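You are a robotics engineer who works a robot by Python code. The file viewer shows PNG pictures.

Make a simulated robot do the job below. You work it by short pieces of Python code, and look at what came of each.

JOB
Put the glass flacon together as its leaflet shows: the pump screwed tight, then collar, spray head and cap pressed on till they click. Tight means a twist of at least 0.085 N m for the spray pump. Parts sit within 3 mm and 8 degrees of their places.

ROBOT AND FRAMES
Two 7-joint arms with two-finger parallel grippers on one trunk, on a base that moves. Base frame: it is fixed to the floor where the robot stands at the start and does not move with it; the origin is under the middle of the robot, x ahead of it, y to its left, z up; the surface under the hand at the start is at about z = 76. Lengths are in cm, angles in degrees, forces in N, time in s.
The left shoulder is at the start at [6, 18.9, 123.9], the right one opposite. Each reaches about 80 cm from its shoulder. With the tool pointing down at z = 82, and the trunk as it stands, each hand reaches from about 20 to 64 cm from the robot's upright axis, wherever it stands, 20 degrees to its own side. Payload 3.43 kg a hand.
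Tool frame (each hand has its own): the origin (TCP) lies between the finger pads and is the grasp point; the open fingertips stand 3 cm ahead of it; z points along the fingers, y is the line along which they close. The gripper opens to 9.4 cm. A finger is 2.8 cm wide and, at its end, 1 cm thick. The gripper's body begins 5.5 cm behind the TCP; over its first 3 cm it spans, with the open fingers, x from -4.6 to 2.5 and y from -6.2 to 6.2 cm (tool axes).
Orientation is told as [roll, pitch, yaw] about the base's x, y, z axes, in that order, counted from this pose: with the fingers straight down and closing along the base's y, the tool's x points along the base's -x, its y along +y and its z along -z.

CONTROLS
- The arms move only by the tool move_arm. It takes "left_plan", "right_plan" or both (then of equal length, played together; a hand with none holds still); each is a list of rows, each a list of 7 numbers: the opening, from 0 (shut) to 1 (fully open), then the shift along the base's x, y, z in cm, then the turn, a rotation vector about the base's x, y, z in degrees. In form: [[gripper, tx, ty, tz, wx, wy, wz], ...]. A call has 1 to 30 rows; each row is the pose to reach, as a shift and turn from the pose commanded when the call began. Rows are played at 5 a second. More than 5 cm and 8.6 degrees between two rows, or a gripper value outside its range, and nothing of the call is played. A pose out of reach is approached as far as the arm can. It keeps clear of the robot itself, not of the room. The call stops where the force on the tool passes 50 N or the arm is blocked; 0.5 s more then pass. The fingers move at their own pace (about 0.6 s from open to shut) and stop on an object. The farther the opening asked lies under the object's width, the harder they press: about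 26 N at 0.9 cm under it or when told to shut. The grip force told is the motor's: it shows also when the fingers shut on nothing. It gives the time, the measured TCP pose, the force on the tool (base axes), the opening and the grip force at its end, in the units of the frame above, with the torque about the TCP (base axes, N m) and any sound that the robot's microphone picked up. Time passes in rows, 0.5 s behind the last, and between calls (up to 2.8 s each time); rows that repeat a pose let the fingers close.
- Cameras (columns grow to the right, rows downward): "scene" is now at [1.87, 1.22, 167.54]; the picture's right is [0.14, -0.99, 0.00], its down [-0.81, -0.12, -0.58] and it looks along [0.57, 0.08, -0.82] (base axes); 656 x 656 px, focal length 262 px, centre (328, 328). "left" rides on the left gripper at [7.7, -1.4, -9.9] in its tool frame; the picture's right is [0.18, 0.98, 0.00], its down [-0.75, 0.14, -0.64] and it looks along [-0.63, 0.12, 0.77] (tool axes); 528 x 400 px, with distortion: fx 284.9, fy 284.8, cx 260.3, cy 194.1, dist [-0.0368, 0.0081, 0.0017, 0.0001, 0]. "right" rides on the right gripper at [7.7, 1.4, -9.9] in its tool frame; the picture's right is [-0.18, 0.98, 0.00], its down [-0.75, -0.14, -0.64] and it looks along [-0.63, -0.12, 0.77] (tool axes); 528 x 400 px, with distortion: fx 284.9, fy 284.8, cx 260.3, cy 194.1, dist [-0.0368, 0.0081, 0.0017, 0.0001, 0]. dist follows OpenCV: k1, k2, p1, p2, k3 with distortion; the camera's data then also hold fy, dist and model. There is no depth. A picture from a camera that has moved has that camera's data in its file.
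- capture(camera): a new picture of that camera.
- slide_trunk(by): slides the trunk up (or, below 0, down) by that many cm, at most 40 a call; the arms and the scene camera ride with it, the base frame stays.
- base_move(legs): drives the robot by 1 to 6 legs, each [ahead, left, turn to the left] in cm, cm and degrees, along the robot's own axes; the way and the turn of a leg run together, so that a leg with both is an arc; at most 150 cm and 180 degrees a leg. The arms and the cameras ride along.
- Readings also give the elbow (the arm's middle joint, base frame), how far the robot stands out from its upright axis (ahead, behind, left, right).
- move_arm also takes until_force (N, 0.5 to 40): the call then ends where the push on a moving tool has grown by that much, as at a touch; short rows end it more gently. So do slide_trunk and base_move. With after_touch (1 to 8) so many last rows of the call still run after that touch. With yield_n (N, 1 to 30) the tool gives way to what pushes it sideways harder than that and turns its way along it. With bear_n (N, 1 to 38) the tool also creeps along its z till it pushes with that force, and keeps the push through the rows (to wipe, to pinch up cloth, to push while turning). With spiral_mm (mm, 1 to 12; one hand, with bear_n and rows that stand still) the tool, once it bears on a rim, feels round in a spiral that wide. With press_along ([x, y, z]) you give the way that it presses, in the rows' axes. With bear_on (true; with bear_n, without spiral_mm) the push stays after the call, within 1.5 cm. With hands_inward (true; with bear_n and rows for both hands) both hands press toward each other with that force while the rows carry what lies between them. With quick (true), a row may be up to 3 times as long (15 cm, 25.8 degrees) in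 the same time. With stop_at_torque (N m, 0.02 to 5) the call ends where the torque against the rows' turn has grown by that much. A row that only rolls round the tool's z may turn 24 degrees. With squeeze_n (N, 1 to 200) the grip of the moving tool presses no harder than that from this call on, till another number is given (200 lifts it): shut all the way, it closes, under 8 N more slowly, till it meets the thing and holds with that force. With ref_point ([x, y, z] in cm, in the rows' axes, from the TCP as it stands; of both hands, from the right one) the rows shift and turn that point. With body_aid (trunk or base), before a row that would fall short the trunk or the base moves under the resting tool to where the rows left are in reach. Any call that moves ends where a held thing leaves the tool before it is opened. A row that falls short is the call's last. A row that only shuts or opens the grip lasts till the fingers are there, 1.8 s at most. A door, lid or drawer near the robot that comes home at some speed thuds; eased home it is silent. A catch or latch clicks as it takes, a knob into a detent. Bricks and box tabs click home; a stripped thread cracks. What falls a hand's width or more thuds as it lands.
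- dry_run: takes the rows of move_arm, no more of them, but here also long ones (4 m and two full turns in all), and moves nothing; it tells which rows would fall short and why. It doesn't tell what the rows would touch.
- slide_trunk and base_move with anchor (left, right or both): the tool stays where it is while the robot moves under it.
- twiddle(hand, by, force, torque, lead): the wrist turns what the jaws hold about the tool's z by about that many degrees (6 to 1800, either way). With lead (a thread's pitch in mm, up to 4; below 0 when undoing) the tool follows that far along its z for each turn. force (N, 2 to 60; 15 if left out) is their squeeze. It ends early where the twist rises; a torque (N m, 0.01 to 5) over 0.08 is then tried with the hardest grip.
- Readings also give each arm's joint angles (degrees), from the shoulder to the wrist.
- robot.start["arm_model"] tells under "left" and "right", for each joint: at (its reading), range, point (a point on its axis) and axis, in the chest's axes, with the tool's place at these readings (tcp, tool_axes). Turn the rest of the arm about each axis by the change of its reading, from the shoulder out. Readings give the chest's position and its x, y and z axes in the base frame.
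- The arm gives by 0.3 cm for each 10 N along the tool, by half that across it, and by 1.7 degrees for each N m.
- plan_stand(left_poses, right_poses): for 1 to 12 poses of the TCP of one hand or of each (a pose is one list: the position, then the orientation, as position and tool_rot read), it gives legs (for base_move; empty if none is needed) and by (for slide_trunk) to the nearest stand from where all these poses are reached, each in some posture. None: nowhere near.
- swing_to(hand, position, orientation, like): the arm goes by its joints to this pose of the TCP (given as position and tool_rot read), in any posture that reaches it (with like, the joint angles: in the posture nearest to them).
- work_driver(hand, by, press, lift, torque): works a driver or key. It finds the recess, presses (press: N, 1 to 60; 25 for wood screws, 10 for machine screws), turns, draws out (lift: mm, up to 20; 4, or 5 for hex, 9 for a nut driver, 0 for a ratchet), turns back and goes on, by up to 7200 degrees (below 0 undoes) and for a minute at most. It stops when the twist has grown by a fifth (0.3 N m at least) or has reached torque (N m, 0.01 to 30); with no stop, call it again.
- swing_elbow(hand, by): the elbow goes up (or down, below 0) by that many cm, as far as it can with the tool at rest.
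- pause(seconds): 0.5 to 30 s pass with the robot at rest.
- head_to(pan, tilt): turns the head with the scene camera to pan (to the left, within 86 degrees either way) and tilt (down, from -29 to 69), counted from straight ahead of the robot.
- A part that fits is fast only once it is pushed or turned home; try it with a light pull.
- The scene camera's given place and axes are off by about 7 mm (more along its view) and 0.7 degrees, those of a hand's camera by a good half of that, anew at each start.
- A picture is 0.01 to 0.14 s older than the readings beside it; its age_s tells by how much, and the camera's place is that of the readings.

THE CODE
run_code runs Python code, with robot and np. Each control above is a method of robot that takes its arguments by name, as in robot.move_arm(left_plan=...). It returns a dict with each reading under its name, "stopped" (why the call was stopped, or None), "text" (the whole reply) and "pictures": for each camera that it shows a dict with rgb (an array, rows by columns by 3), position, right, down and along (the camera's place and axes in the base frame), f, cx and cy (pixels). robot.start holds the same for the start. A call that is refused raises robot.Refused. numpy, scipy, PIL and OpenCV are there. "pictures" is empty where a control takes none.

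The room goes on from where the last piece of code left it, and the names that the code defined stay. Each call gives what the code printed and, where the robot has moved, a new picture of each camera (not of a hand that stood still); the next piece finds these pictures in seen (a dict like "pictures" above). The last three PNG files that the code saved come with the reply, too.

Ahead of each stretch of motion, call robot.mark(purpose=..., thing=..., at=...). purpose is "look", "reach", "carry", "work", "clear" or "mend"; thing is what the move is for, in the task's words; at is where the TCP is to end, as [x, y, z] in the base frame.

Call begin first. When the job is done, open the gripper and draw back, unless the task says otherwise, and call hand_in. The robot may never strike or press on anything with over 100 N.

Request:
begin()

```text
The code runs in /workdir/runs/start0.
time: 0.0
left_position: [40.42, 26.85, 107.4]
left_tool_rot: [0.1, 0.1, 0.0]
left_contact_force: [0.2, 0.2, 0.2]
left_torque: [0.02, 0.0, 0.01]
left_gripper_width: 9.37
left_grip_force: 0.0
left_joint angles: [13.2, 19.7, 18.8, 109.5, 0.0, 32.0, -13.2]
left_elbow: [23.49, 22.85, 149.04]
right_position: [34.29, -7.12, 107.86]
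right_tool_rot: [0.1, 0.1, 0.0]
right_contact_force: [0.0, -0.1, -0.1]
right_torque: [0.03, -0.02, -0.01]
right_gripper_width: 9.41
right_grip_force: 0.0
right_joint angles: [-22.5, 15.7, 15.3, 122.9, 0.0, 26.1, 22.6]
right_elbow: [20.09, -12.86, 151.15]
trunk travel left (down, up): [-81.1, 17.9]
robot x, y, heading: [-0.03, -0.21, -0.1]
stands out: [45.4, 23.0, 33.2, 27.4]
chest position: [0.17, 0.19, 123.9]
chest axes: [[1.0, 0.0, -0.0013], [0.0, 1.0, -0.0006], [0.0013, 0.0006, 1.0]]
head pan, tilt: [8.3, 54.6]
at 0 s; pictures: scene, right, left
```

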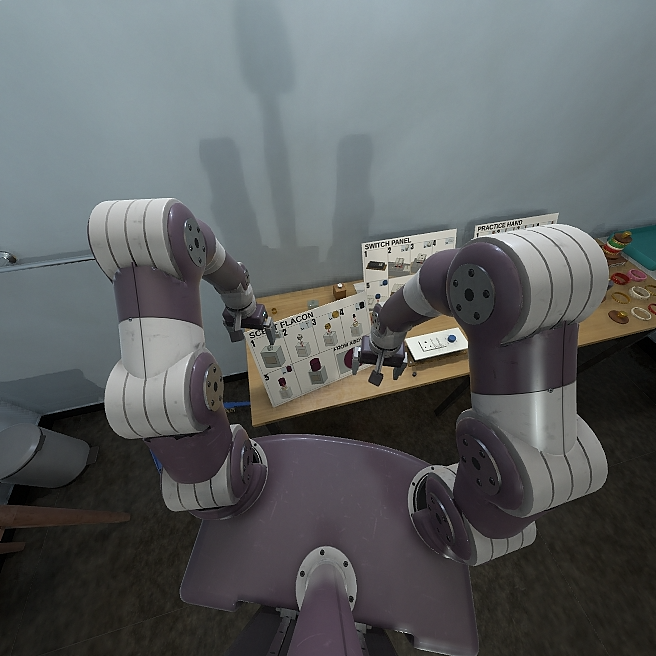

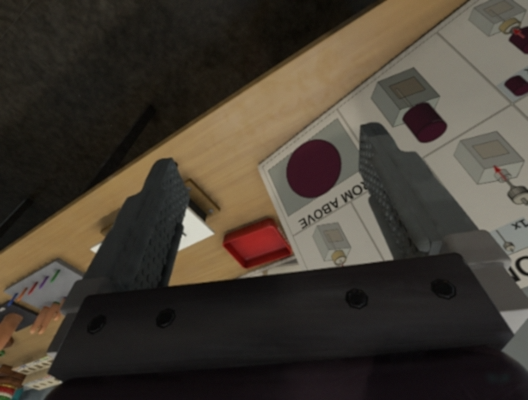

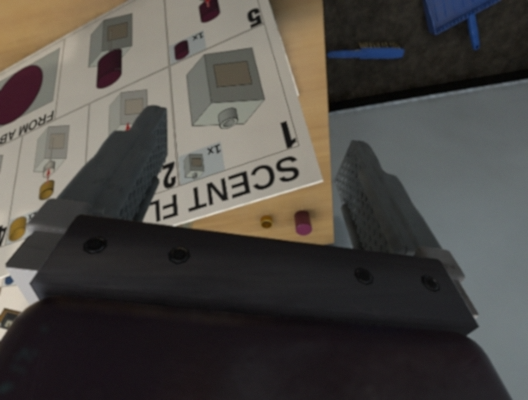

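```python
from PIL import Image
import cv2, json
print(robot.start.keys())
P=robot.start['pictures']
for k,v in P.items():
    print(k,{a:b for a,b in v.items() if a!='rgb'})
print(json.dumps(robot.start['arm_model'],default=str))
def crop(p,box,s,name):
    im=Image.fromarray(p['rgb']).crop(box)
    im=im.resize((int(im.width*s),int(im.height*s)),Image.BICUBIC); im.save(name)
crop(P['scene'],(220,220,480,440),4.5,'a.png')
crop(P['scene'],(240,270,400,420),7,'b.png')
```

```text
dict_keys(['stopped', 'text', 'time', 'left_position', 'left_tool_rot', 'left_contact_force', 'left_torque', 'left_gripper_width', 'left_grip_force', 'left_joint angles', 'left_elbow', 'right_position', 'right_tool_rot', 'right_contact_force', 'right_torque', 'right_gripper_width', 'right_grip_force', 'right_joint angles', 'right_elbow', 'trunk travel left (down, up)', 'robot x, y, heading', 'stands out', 'chest position', 'chest axes', 'head pan, tilt', 'pictures', 'arm_model'])
scene {'position': array([  1.87,   1.22, 167.54]), 'right': array([ 1.449e-01, -9.894e-01,  4.000e-04]), 'down': array([-0.8072, -0.1184, -0.5783]), 'along': array([ 0.5723,  0.0835, -0.8158]), 'f': 262.2, 'cx': 328.0, 'cy': 328.0, 'age_s': 0.037}
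right {'position': array([ 26.6 ,  -5.77, 117.54]), 'right': array([ 0.1843,  0.9828, -0.0012]), 'down': array([ 0.7547, -0.1407,  0.6407]), 'along': array([ 0.6297, -0.1191, -0.7678]), 'f': 284.9, 'cx': 260.3, 'cy': 194.1, 'fy': 284.8, 'dist': array([-0.0368,  0.0081,  0.0017,  0.0001,  0.    ]), 'model': 'radial', 'age_s': 0.036}
left {'position': array([ 32.58,  25.56, 117.35]), 'right': array([-0.1823,  0.9832,  0.0012]), 'down': array([0.7543, 0.1391, 0.6417]), 'along': array([ 0.6308,  0.1179, -0.767 ]), 'f': 284.9, 'cx': 260.3, 'cy': 194.1, 'fy': 284.8, 'dist': array([-0.0368,  0.0081,  0.0017,  0.0001,  0.    ]), 'model': 'radial', 'age_s': 0.018}
{"left": {"at": [13.17, 19.66, 18.79, 109.51, 0.0, 32.02, -13.17], "range": [[-129.0, 129.0], [-18.0, 155.0], [-26.0, 95.0], [2.0, 147.0], [-164.0, 164.0], [-115.0, 55.0], [-172.0, 172.0]], "point": [[5.85, 18.82, -9.94], [5.83, 18.81, 0.06], [11.01, 20.02, 15.02], [23.26, 22.88, 25.31], [30.6, 24.6, 19.83], [40.12, 26.83, 4.25], [40.13, 26.84, -2.75]], "axis": [[-0.0013, -0.0006, 1.0], [-0.2278, 0.9737, 0.0003], [-0.2278, 0.9737, 0.0003], [-0.2278, 0.9737, 0.0003], [-0.5177, -0.1213, 0.8469], [-0.2278, 0.9737, 0.0002], [-0.0017, -0.0006, 1.0]], "slides": [false, false, false, false, false, false, false], "tcp": [40.15, 26.84, -16.25], "tool_axes": [[-1.0, 0.0001, -0.0017], [0.0001, 1.0, 0.0006], [0.0017, 0.0006, -1.0]]}, "right": {"at": [-22.55, 15.67, 15.3, 122.93, -0.03, 26.08, 22.56], "range": [[-129.0, 129.0], [-18.0, 155.0], [-26.0, 95.0], [2.0, 147.0], [-164.0, 164.0], [-115.0, 55.0], [-172.0, 172.0]], "point": [[5.85, -18.95, -9.96], [5.83, -18.95, 0.04], [9.77, -17.32, 15.33], [20.05, -13.05, 27.17], [26.45, -10.39, 20.94], [33.94, -7.28, 4.43], [33.95, -7.28, -2.57]], "axis": [[0.0013, 0.0006, -1.0], [-0.3835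, 0.9236, 0.0], [-0.3835, 0.9236, 0.0], [-0.3835, 0.9236, 0.0], [0.4074, 0.1692, -0.8974], [-0.3838, 0.9234, -0.0002], [0.0017, 0.0005, -1.0]], "slides": [false, false, false, false, false, false, false], "tcp": [33.98, -7.27, -16.07], "tool_axes": [[-1.0, -0.0002, -0.0017], [-0.0002, 1.0, 0.0005], [0.0017, 0.0005, -1.0]]}}
at 0 s; pictures: a.png, b.png
```

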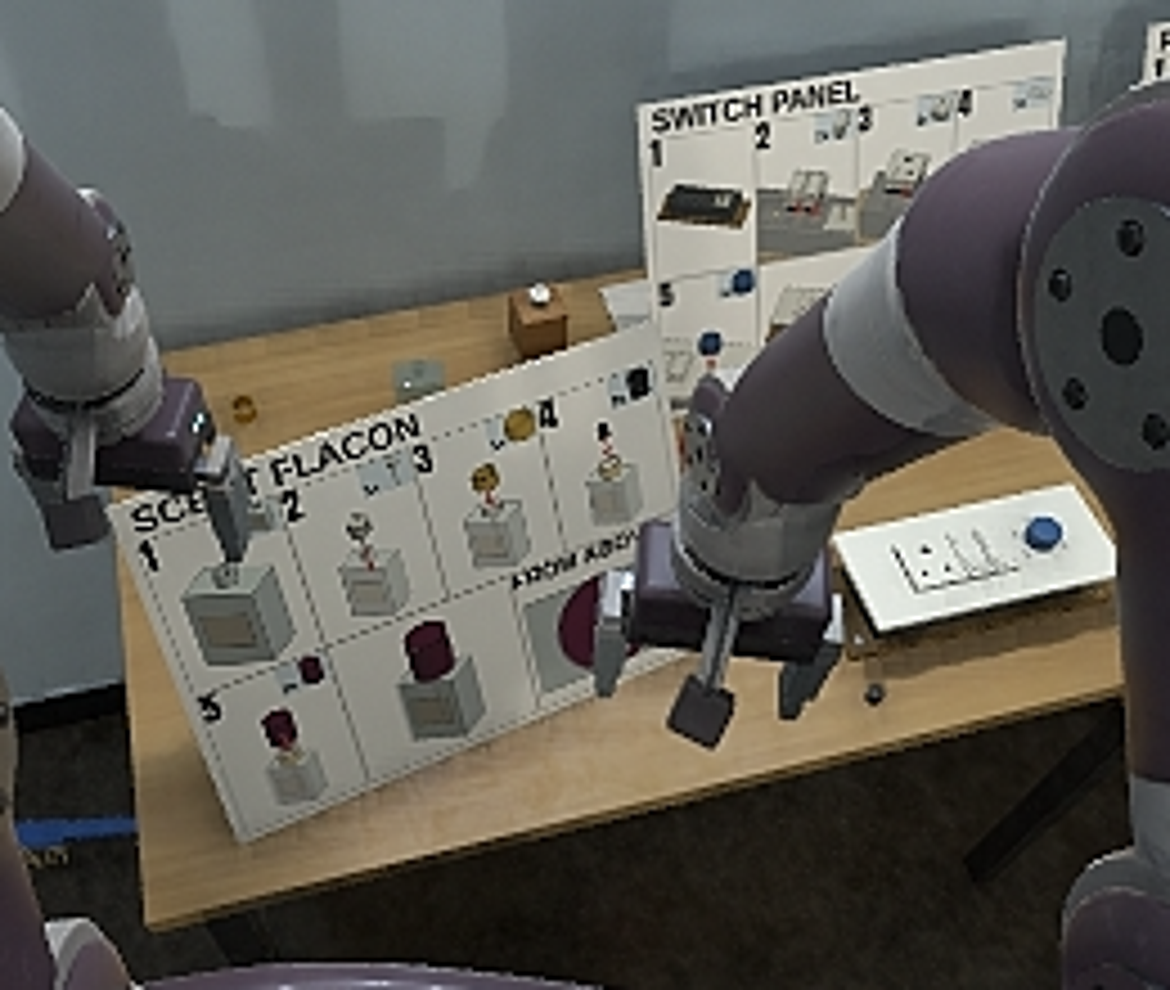

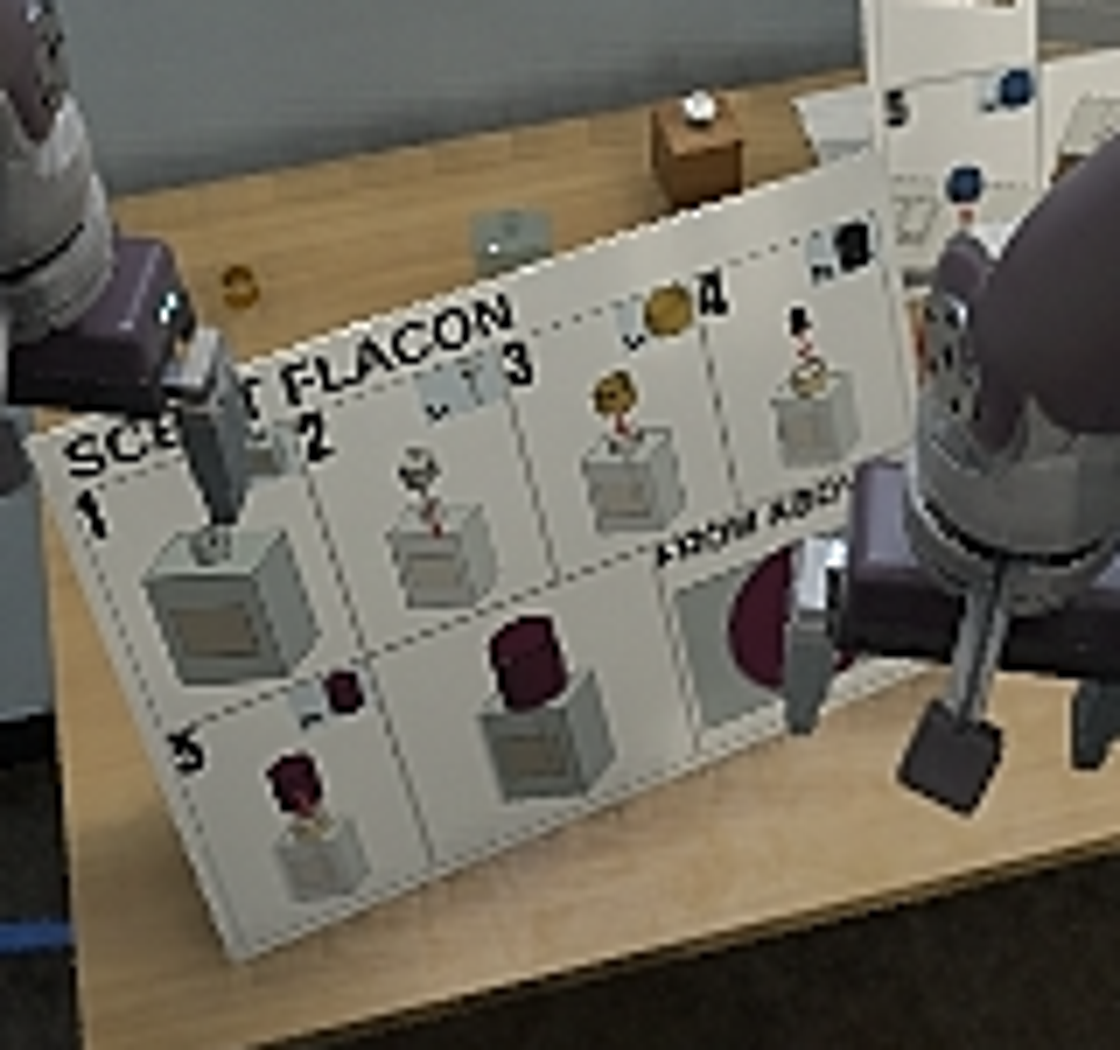

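```python
from scipy.spatial.transform import Rotation as Rot
def KD(p):
    K=np.array([[p['f'],0,p['cx']],[0,p.get('fy',p['f']),p['cy']],[0,0,1.]])
    D=np.array(p.get('dist',np.zeros(5)),float)
    return K,D
def RC(p):
    R=np.array([p['right'],p['down'],p['along']],float)
    u,_,vt=np.linalg.svd(R); return u@vt
def ray(p,u,v):
    K,D=KD(p)
    x=cv2.undistortPoints(np.array([[[u,v]]],float),K,D)[0,0]
    d=RC(p).T@np.array([x[0],x[1],1.]); return np.array(p['position'],float),d/np.linalg.norm(d)
def onz(p,u,v,z):
    o,d=ray(p,u,v); return o+d*(z-o[2])/d[2]
def proj(p,X):
    K,D=KD(p); X=np.atleast_2d(np.array(X,float))
    c=(RC(p)@(X-np.array(p['position'])).T).T
    return cv2.projectPoints(c,np.zeros(3),np.zeros(3),K,D)[0][:,0]
def tri(*obs):
    A=np.zeros((3,3));b=np.zeros(3);rs=[]
    for p,u,v in obs:
        o,d=ray(p,u,v);M=np.eye(3)-np.outer(d,d);A+=M;b+=M@o;rs.append((M,o))
    X=np.linalg.solve(A,b); return X,[float(np.linalg.norm(M@(X-o))) for M,o in rs]
np.set_printoptions(precision=2,suppress=True)
S=P['scene'];L=P['left'];Rr=P['right']
def a(u,v): return 220+u/4.5-.5,220+v/4.5-.5
for n,uv in dict(tabFL=(147,922),tabF2=(1115,690),tabBL=(165,352),tabB2=(635,270),leafBL=(242,842),collar=(243,412),bottle=(420,385),wood=(540,350)).items():
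    print(n,onz(S,*a(*uv),76))
print('leaf TL',tri((S,*a(107,503)),(L,322,181)))
print('collar',tri((S,*a(243,408)),(L,267,221)))
print('cap',onz(L,303,226,77))
print('leaf BR',onz(Rr,258,163,76))
print('leaf TR',onz(S,*a(657,320),98))
crop(L,(0,0,528,400),2,'a.png');crop(Rr,(0,0,528,400),2,'b.png')
```

```text
tabFL [22.66 30.25 76.  ]
tabF2 [ 53.04 -45.06  76.  ]
tabBL [78.34 46.22 76.  ]
tabB2 [97.39 -1.06 76.  ]
leafBL [29.63 24.77 76.  ]
collar [71.75 36.12 76.  ]
bottle [77.77 19.29 76.  ]
wood [84.25  7.82 76.  ]
leaf TL (array([ 34.96,  27.  , 114.3 ]), [0.24745327562885264, 0.24745327562883598])
collar (array([66.11, 33.1 , 83.67]), [0.24993230159985005, 0.24993230159987073])
cap [72.53 41.87 77.  ]
leaf BR [ 53.65 -11.3   76.  ]
leaf TR [69.02 -2.68 98.  ]
at 0 s; pictures: a.png, b.png
```

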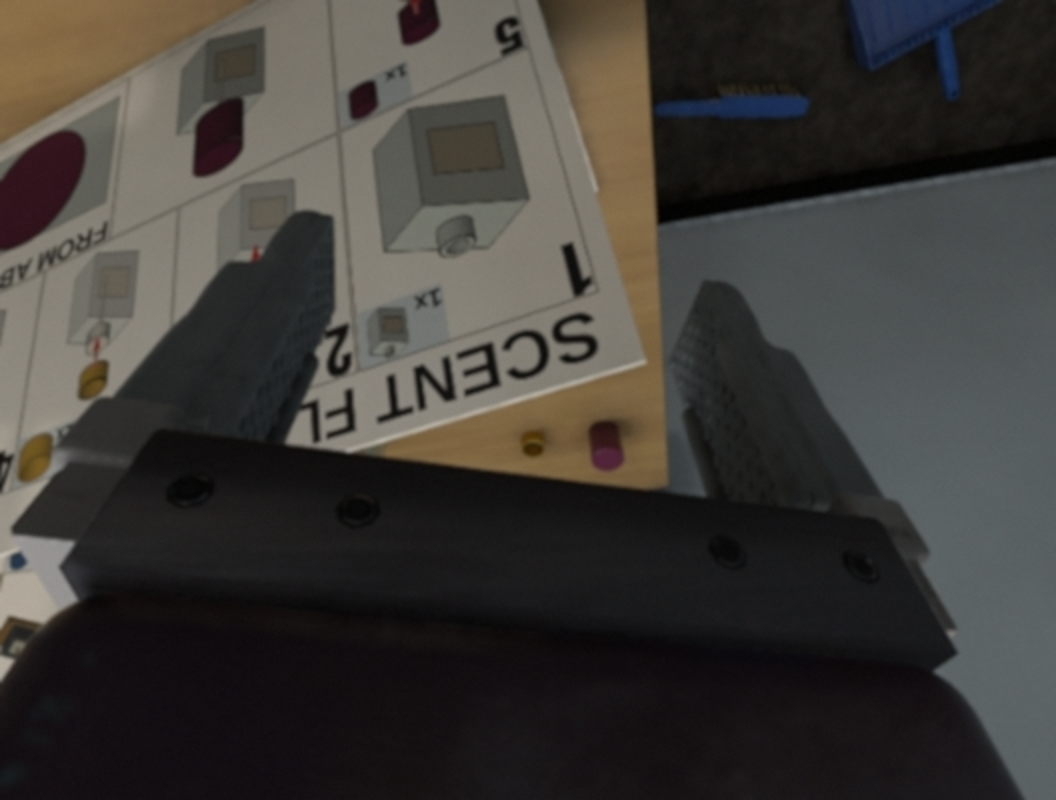

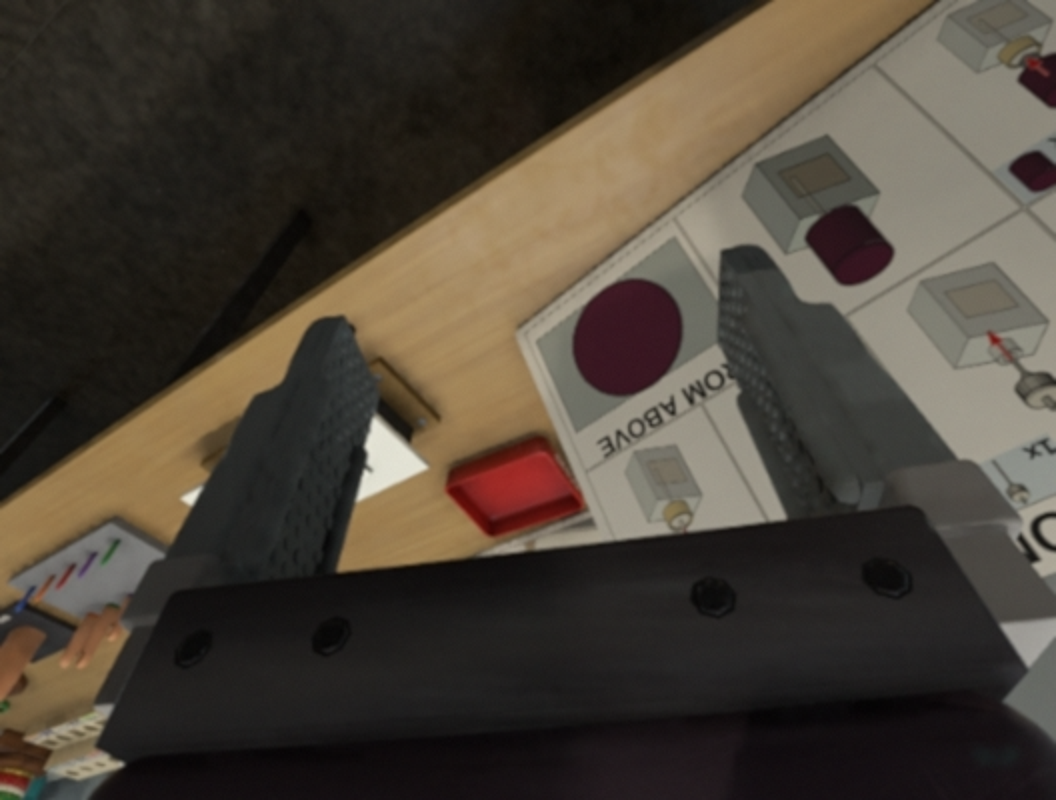

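```python
from scipy.optimize import least_squares
def leaf(x):
    bl=np.array([x[0],x[1],76.3]);t=x[2];w,h,ln=x[3:6]
    e=np.array([np.sin(t),-np.cos(t),0]);n=np.array([np.cos(t),np.sin(t),0]);up=n*np.sin(ln)+np.array([0,0,np.cos(ln)])
    return bl,bl+w*e,bl+h*up,bl+w*e+h*up
def res(x):
    bl,br,tl,tr=leaf(x)
    return np.r_[proj(S,bl)[0]-a(242,842),proj(S,tl)[0]-a(107,503),proj(S,tr)[0]-a(657,320),proj(Rr,br)[0]-(258,163),proj(L,tl)[0]-(322,181)]
r=least_squares(res,[30,25,.5,43,25,.3]);print(r.x,r.fun);print(leaf(r.x))
for n,uv in dict(wall1=(222,379),wall2=(246,375),wall3=(50,416),wall4=(103,407),bin=(70,485),bin2=(92,455),chair=(128,518),chair2=(22,547),brush=(235,405),pan=(157,465),tleg=(437,413),tlegL=(278,440)).items():
    print(n,onz(S,*uv,0))
print(onz(L,330,112,0),onz(L,527,80,0),'brush',onz(L,400,52,0),onz(L,330,54,0),'pan',onz(L,476,47,0),onz(L,435,35,0))
print('tab left edge',onz(L,323,0,76),onz(L,334,242,76))
print('tab front',onz(Rr,385,0,76),onz(Rr,0,252,76))
print(proj(S,[[40.42,26.85,107.4],[34.29,-7.12,107.86]]))
c=robot.capture(camera='scene');print(c.keys())
crop(S,(0,150,400,656),2.4,'a.png');crop(S,(300,150,656,656),2.4,'b.png')
```

```text
[30.67 23.8   0.57 41.7  29.34  0.57] [ 3.28 -2.76  4.61 -0.55  0.73 -0.81 -0.16 -0.97  1.88 -0.44]
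(array([30.67, 23.8 , 76.3 ]), array([ 53.26, -11.25,  76.3 ]), array([ 43.89,  32.32, 101.07]), array([ 66.48,  -2.74, 101.07]))
wall1 [66.23 84.31  0.  ]
wall2 [71.51 68.94  0.  ]
wall3 [ 26.37 182.44   0.  ]
wall4 [ 36.5  152.94   0.  ]
bin [ -5.86 143.35   0.  ]
bin2 [  9.65 141.32   0.  ]
chair [-14.84 103.28   0.  ]
chair2 [-33.08 148.13   0.  ]
brush [50.11 69.14  0.  ]
pan [ 10.26 101.14   0.  ]
tleg [ 63.8  -59.95   0.  ]
tlegL [33.37 36.15  0.  ]
[77.77 64.91  0.  ] [ 48.58 140.43   0.  ] brush [49.3  83.33  0.  ] [55.21 57.1   0.  ] pan [ 41.77 111.3    0.  ] [41.21 93.41  0.  ]
tab left edge [34.79 33.8  76.  ] [77.2  50.45 76.  ]
tab front [32.9   8.57 76.  ] [ 66.78 -75.95  76.  ]
[[257.15 330.25]
 [378.93 364.78]]
dict_keys(['stopped', 'text', 'taken', 'pictures'])
at 0 s; pictures: a.png, b.png
```

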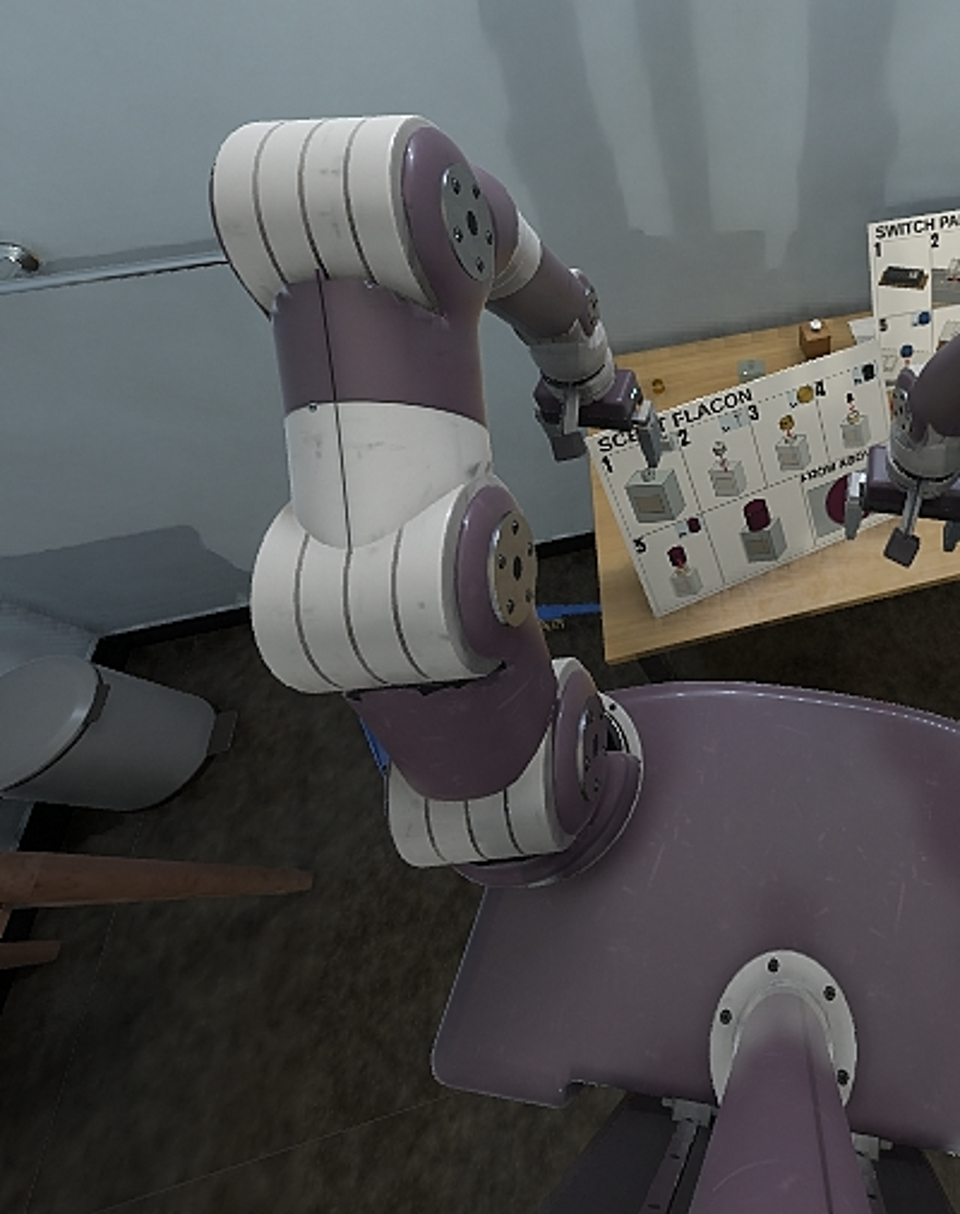

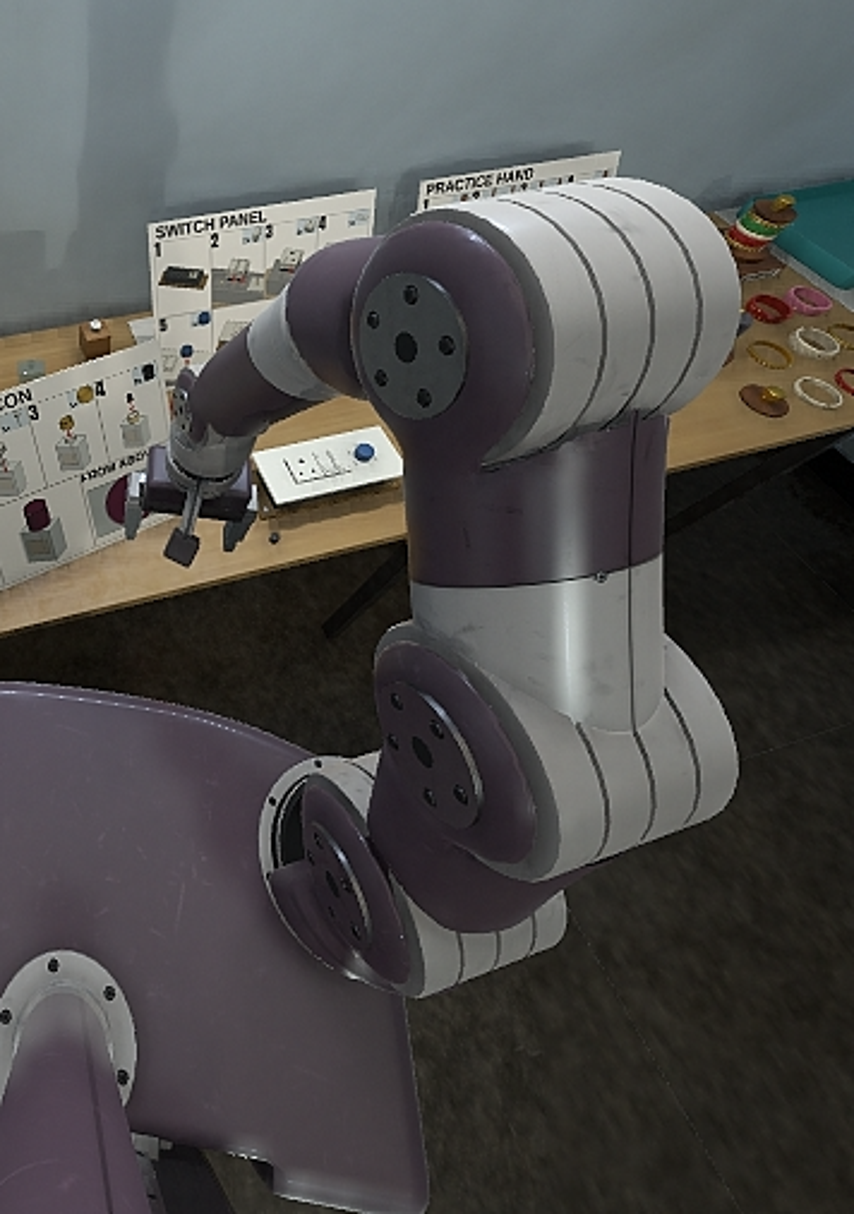

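```python
th=np.radians(21.7);F=np.array([np.cos(th),np.sin(th),0]);Lf=np.array([-np.sin(th),np.cos(th),0]);Z=np.array([0,0,1.])
def fl(X): X=np.array(X,float);return np.array([X@F,X@Lf,X[2]])
def W(f,l,z): return f*F+l*Lf+z*Z
def avg(cam,n=6):
    ps=[robot.capture(camera=cam)['pictures'][cam] for i in range(n)]
    p=dict(ps[-1]);p['rgb']=np.mean([q['rgb'].astype(float) for q in ps],0).round().astype(np.uint8);return p
S0=avg('scene')
print(np.abs(S0['rgb'].astype(float)-S['rgb']).mean())
g=dict(S0);g['rgb']=(255*(S0['rgb']/255.)**0.45).astype(np.uint8)
crop(g,(210,350,490,490),4,'a.png')
for uv in [(300,435),(340,438),(180,595),(478,654),(290,612),(360,628)]: print(uv,onz(S,*uv,114))
for z in (0,20,40,60,72): print(z,proj(S,W(37,13,z)),proj(S,W(37,-79.3,z)))
print('small dark',fl(onz(S,414,373,76.7)),onz(S,414,373,76.7),proj(Rr,onz(S,414,373,76.7)))
crop(S0,(380,320,480,400),10,'b.png')
crop(S0,(255,270,375,330),9,'c.png')
```

```text
0.6566566589827484
(300, 435) [ 13.44   8.39 114.  ]
(340, 438) [ 14.02   0.64 114.  ]
(180, 595) [-10.76  21.09 114.  ]
(478, 654) [-10.29 -20.75 114.  ]
(290, 612) [-10.12   4.88 114.  ]
(360, 628) [-10.22  -5.04 114.  ]
0 [[293.52 449.49]] [[437.1  413.18]]
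20 [[289.46 441.9 ]] [[448.93 402.27]]
40 [[284.32 432.27]] [[463.64 388.71]]
60 [[277.59 419.66]] [[482.41 371.41]]
72 [[272.46 410.04]] [[496.39 358.52]]
small dark [ 36.99 -41.34  76.7 ] [ 49.65 -24.73  76.7 ] [[175.8  158.19]]
at 0 s; pictures: a.png, b.png, c.png
```

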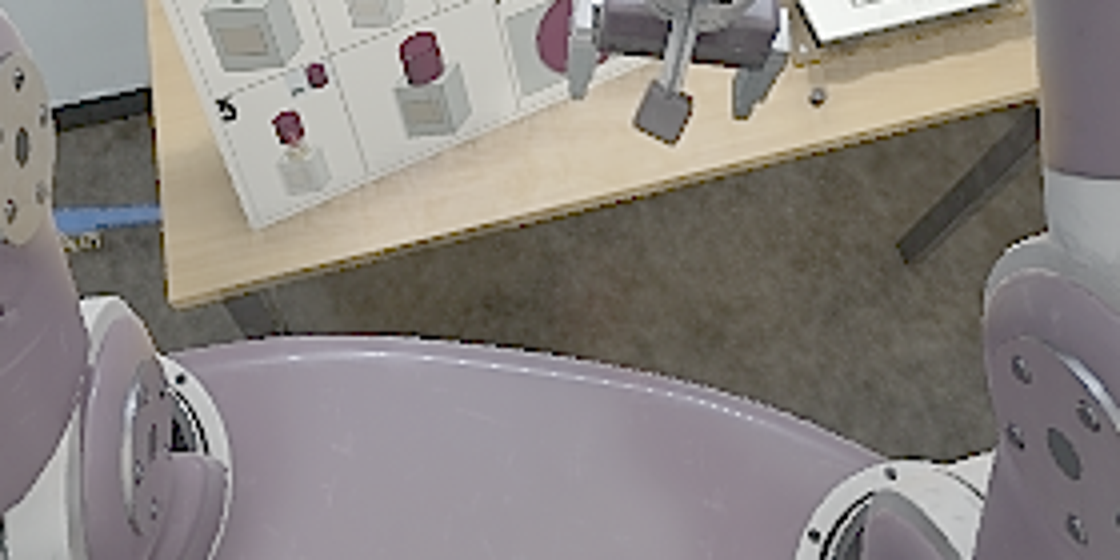

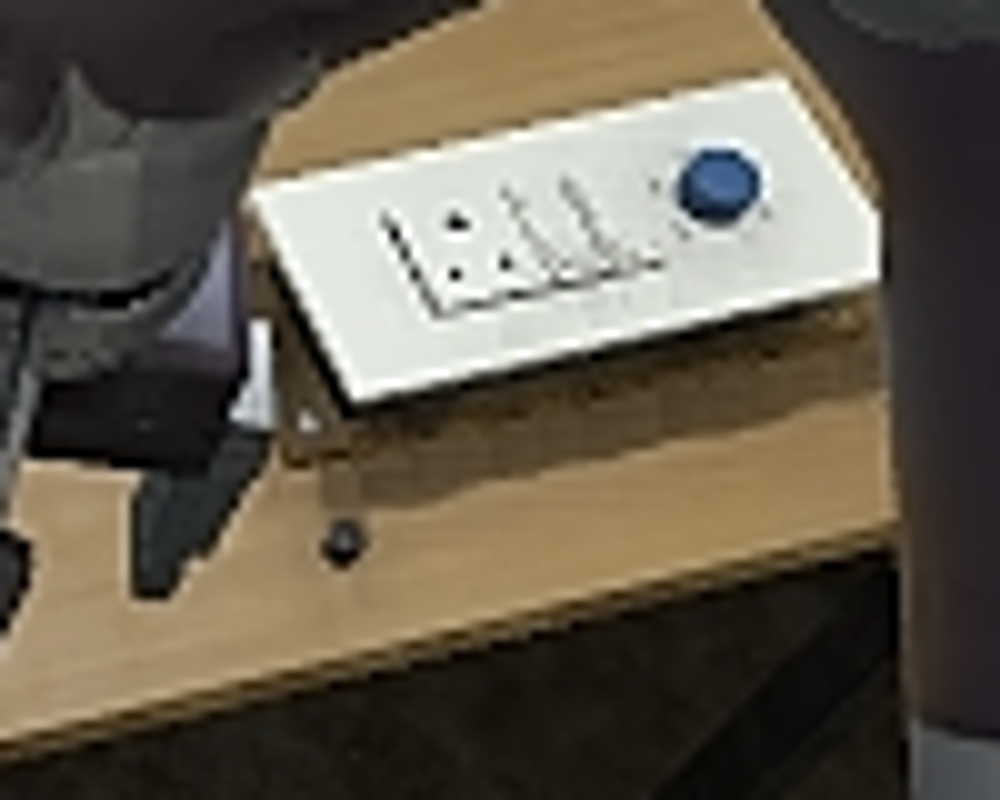

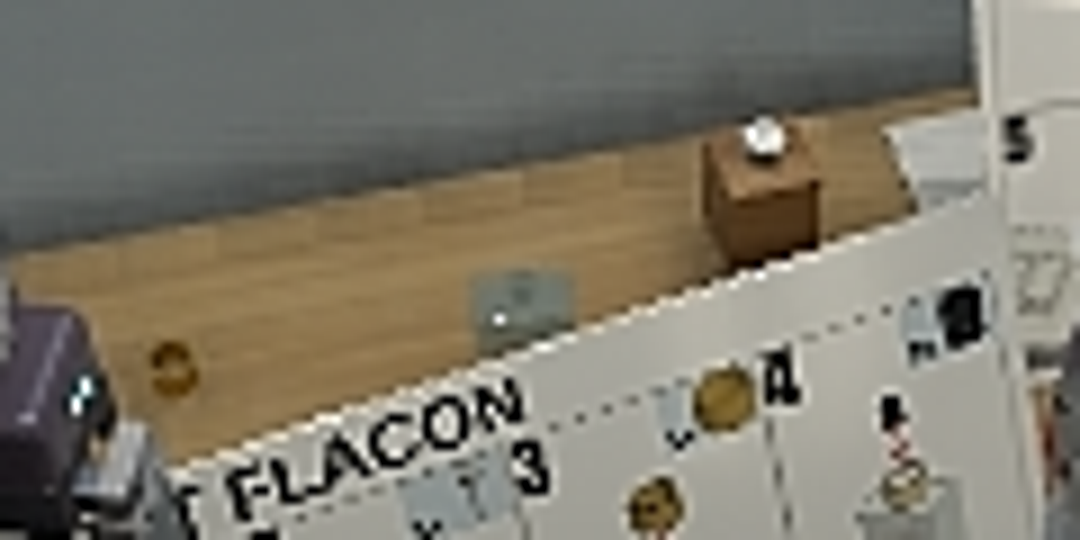

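```python
def show(r,keys=None):
    print(r['text'])
def leg(d_world,h0,dth):
    t=np.radians(dth);h=np.radians(h0)
    d=np.array([[np.cos(h),np.sin(h)],[-np.sin(h),np.cos(h)]])@np.array(d_world[:2])
    V=np.eye(2) if abs(t)<1e-6 else np.array([[np.sin(t),-(1-np.cos(t))],[1-np.cos(t),np.sin(t)]])/t
    x=np.linalg.solve(V,d);return [float(x[0]),float(x[1]),float(dth)]
robot.mark(purpose='reach',thing='spray pump and flacon',at=list(map(float,W(64,-25,115))))
rows=[[1,0,0,z,0,0,0] for z in (1.5,4,6,7)]
r=robot.move_arm(left_plan=rows,right_plan=rows)
r=robot.base_move(legs=[leg(W(6,-18,0),0,21.7)]);show(r)
```

```text
time: 4.1
left_position: [39.63, 25.19, 114.49]
left_tool_rot: [0.0, 0.1, 22.1]
left_contact_force: [0.0, 0.7, 0.2]
left_torque: [0.04, -0.01, 0.02]
left_gripper_width: 9.37
left_grip_force: 0.0
left_joint angles: [12.9, 13.0, 13.6, 109.2, 0.0, 44.2, -12.9]
left_elbow: [21.87, 12.79, 152.2]
right_position: [46.63, -8.56, 114.68]
right_tool_rot: [0.0, 0.1, 22.0]
right_contact_force: [-0.3, 0.6, 0.6]
right_torque: [0.0, 0.0, -0.01]
right_gripper_width: 9.41
right_grip_force: 0.0
right_joint angles: [-22.6, 7.9, 9.4, 122.6, 0.0, 40.1, 22.6]
right_elbow: [32.38, -23.08, 153.6]
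trunk travel left (down, up): [-81.1, 17.9]
robot x, y, heading: [12.42, -15.03, 22.1]
stands out: [45.3, 26.4, 32.9, 27.4]
chest position: [12.39, -14.67, 123.84]
chest axes: [[0.9263, 0.3768, -0.0013], [-0.3768, 0.9263, -0.0003], [0.0011, 0.0008, 1.0]]
head pan, tilt: [8.3, 54.6]
at 4 s; pictures: scene, right, left
```

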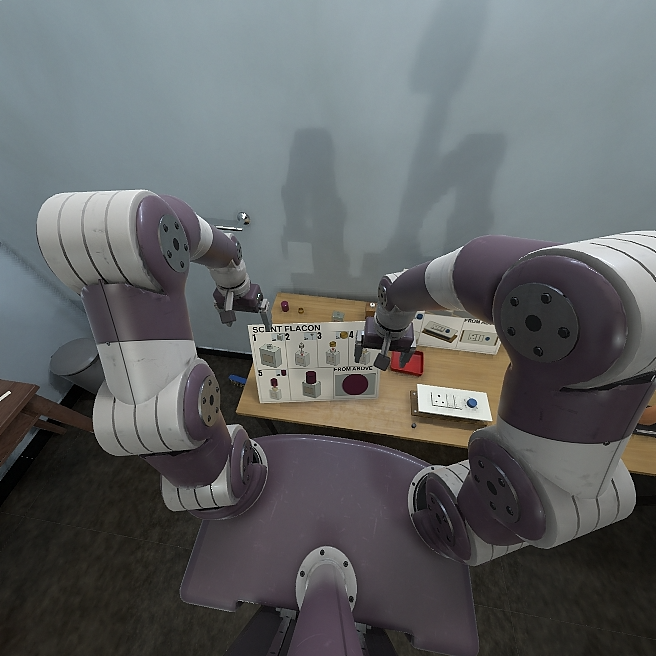

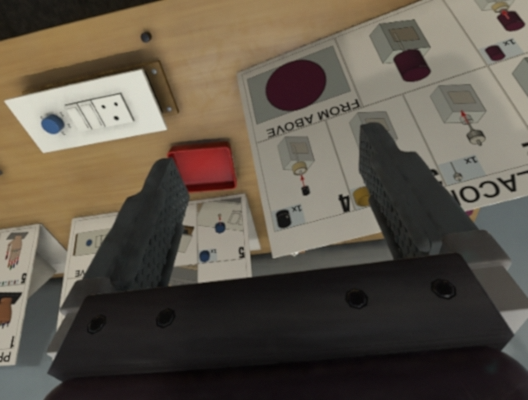

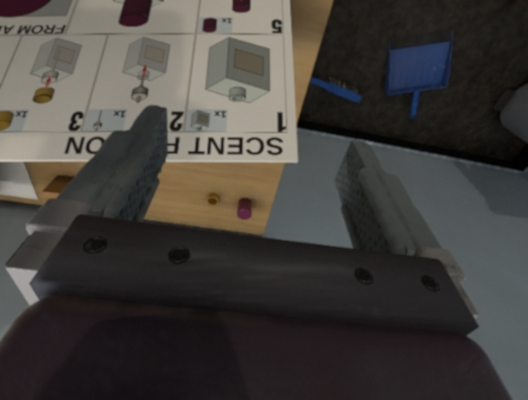

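```python
S1=avg('scene');R1=avg('right');L1=avg('left')
def crop(p,box,s,name,rot=False,gam=1):
    a_=p['rgb'] if gam==1 else (255*(p['rgb']/255.)**gam).astype(np.uint8)
    im=Image.fromarray(a_).crop(box)
    im=im.resize((int(im.width*s),int(im.height*s)),Image.BICUBIC)
    if rot: im=im.rotate(180)
    im.save(name)
crop(R1,(230,0,528,270),4,'a.png',True,.7)
crop(L1,(0,0,310,240),4,'b.png',True,.7)
crop(S1,(225,280,445,450),5,'c.png',False,.7)
print('dark',fl(tri((S,414,373.3),(R1,146,37),(S1,414,425))[0]))
print('TL',fl(tri((L,322,181),(L1,298,162),(S1,247,324))[0]))
print('TR',fl(tri((S,*a(657,320)),(R1,273,258))[0]))
print('cap',fl(tri((L,303,229),(L1,245,213))[0]))
```

```text
dark [ 38.15 -43.43  72.64]
TL [ 49.22  12.96 105.75]
TR [ 59.56 -26.7  102.88]
cap [79.3  11.99 81.12]
at 4 s; pictures: a.png, b.png, c.png
```

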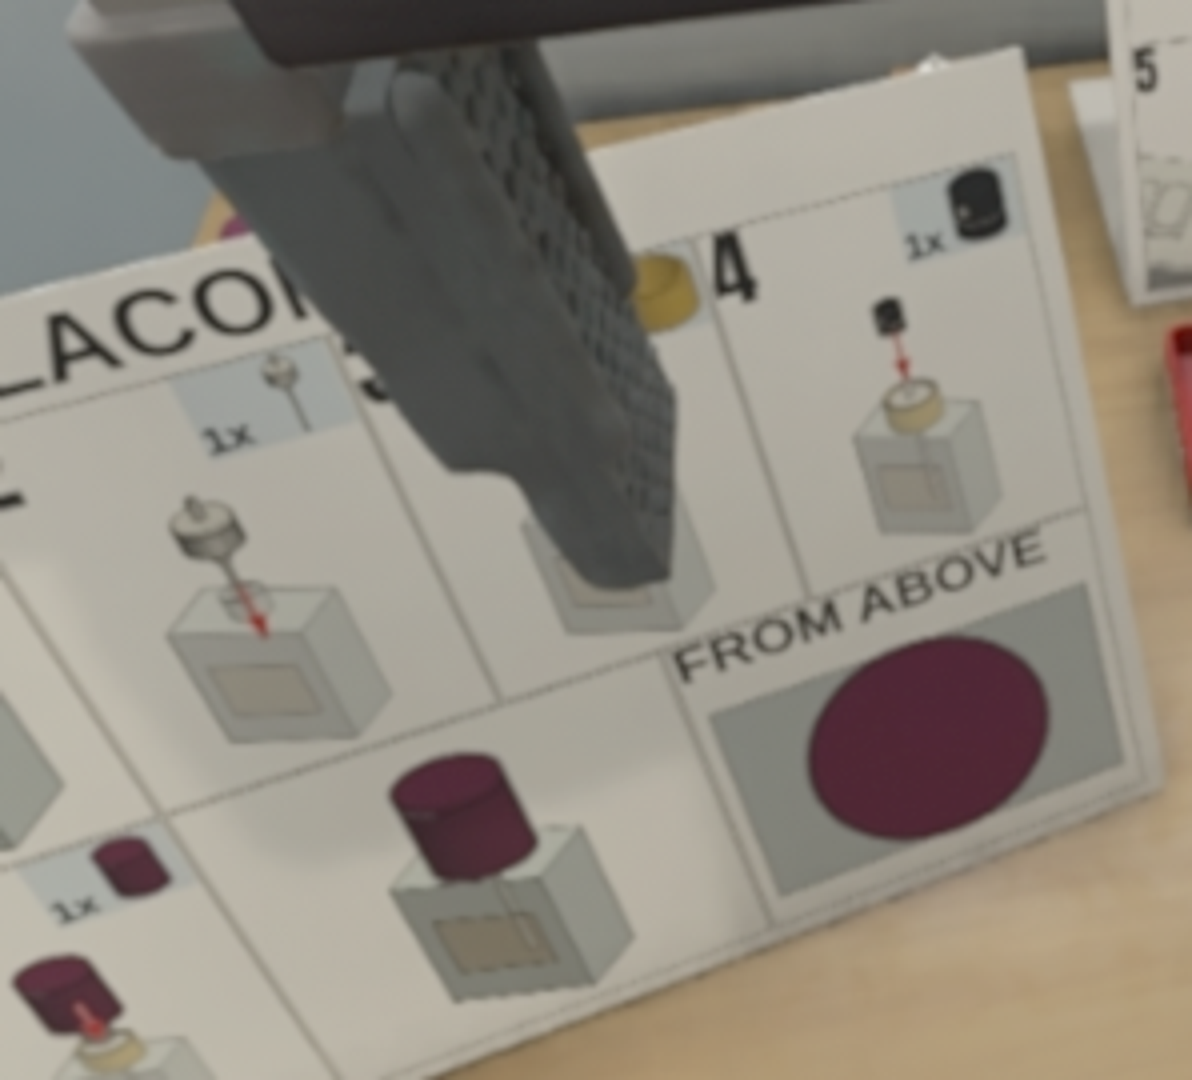

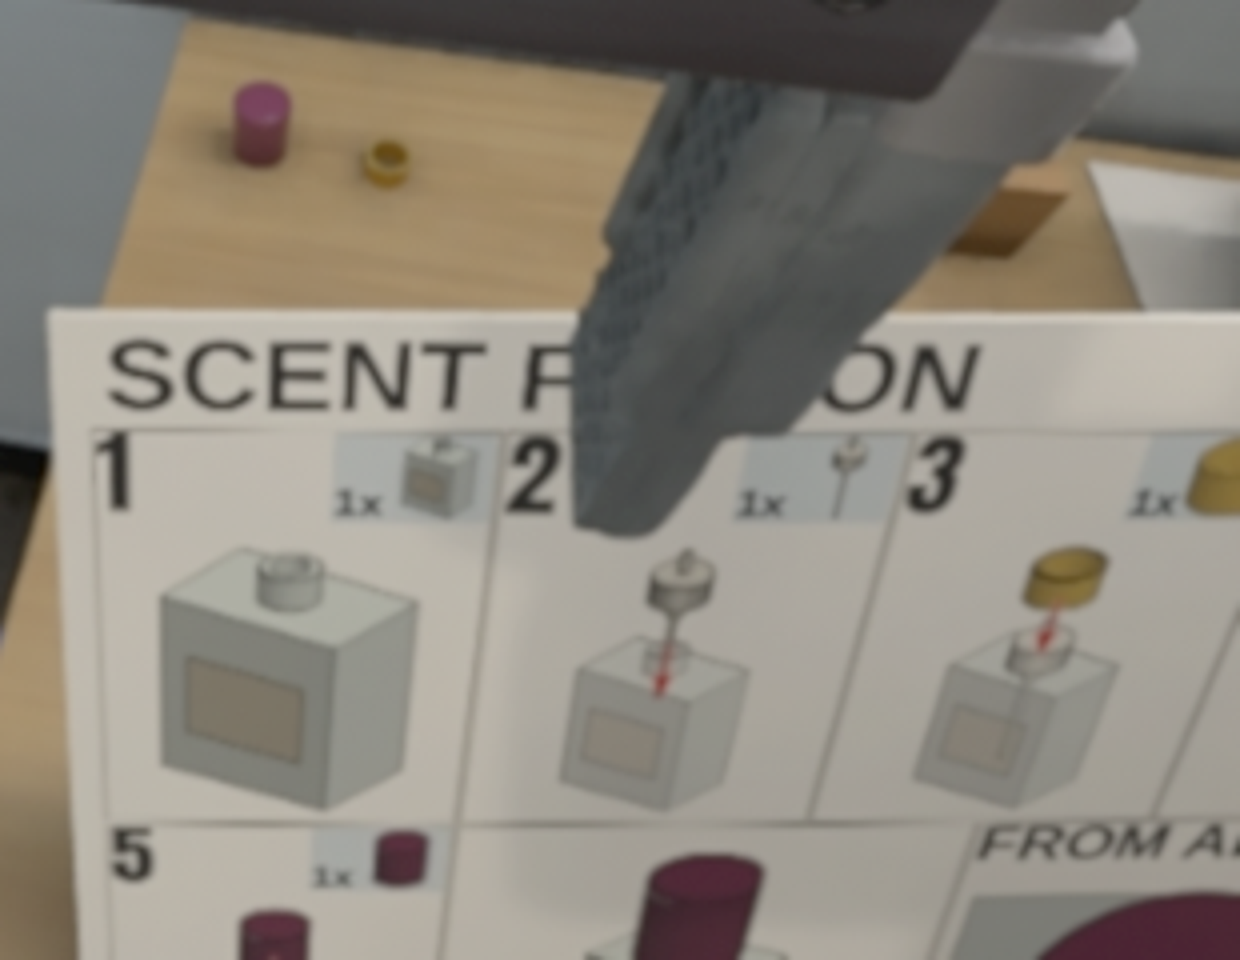

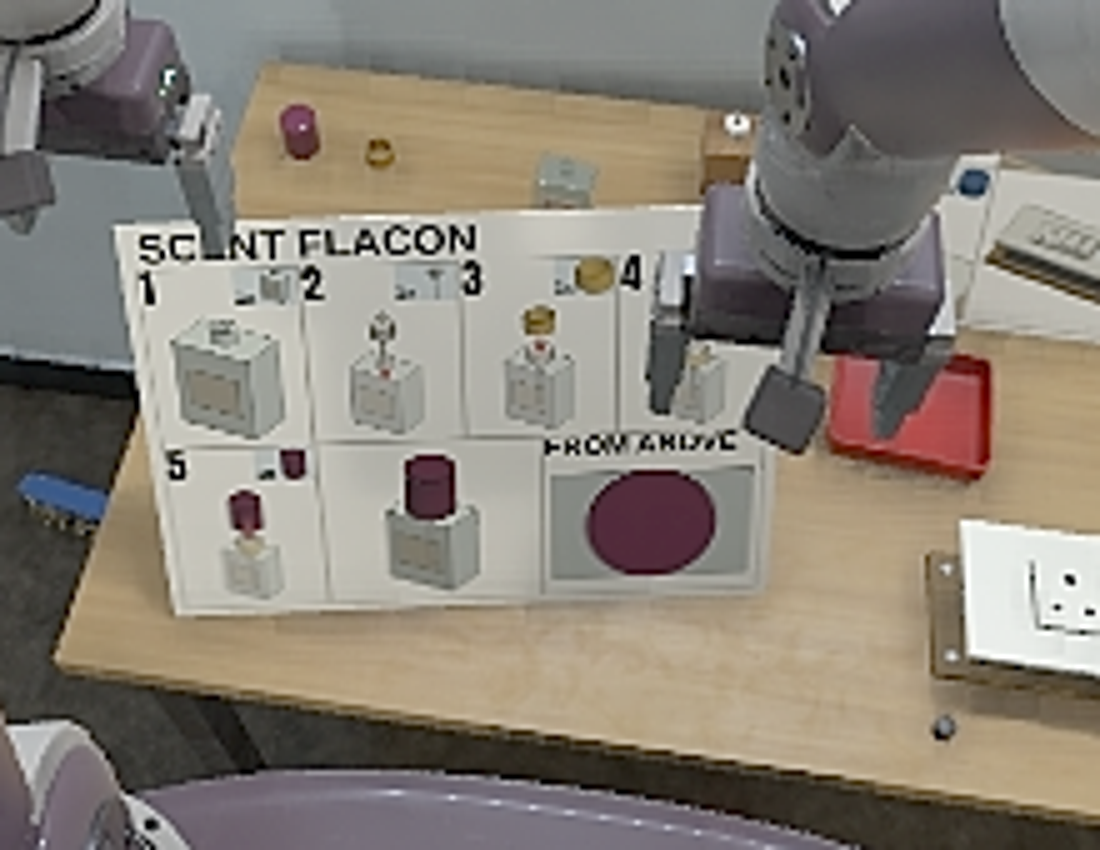

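```python
crop(R1,(116,7,176,67),14,'a.png',True,.6)
# vertical leg: intersect two horizontal bearings
def vert(obs):
    A=[];b=[]
    for p,u,v in obs:
        o,d=ray(p,u,v);n=np.array([-d[1],d[0]]);n/=np.linalg.norm(n);A.append(n);b.append(n@o[:2])
    return np.r_[np.linalg.lstsq(np.array(A),np.array(b),rcond=None)[0],0]
print('leg inner',fl(vert([(S,210+275/4,350+325/4),(S1,225+265/5,280+765/5)])))
print('leg outer',fl(vert([(S,210+235/4,350+325/4),(S1,225+225/5,280+765/5)])))
print('table corner',fl(onz(S1,225+58/5,280+660/5,76)),fl(onz(S1,225+265/5,280+62/5,76)))
print('brush',fl(onz(S1,225+105/5,280+500/5,2)),fl(onz(L1,312,82,2)))
print('dark',fl(onz(R1,146,37,76.7)),fl(onz(S1,413.4,425,76.7)))
crop(S1,(200,380,656,656),2.5,'b.png',False,.45)
```

```text
leg inner [40.1  16.32  0.  ]
leg outer [38.5  19.67  0.  ]
table corner [31.58 18.89 76.  ] [88.74 19.41 76.  ]
brush [72.56 49.24  2.  ] [73.52 36.27  2.  ]
dark [ 37.92 -42.57  76.7 ] [ 36.28 -41.71  76.7 ]
at 4 s; pictures: a.png, b.png
```

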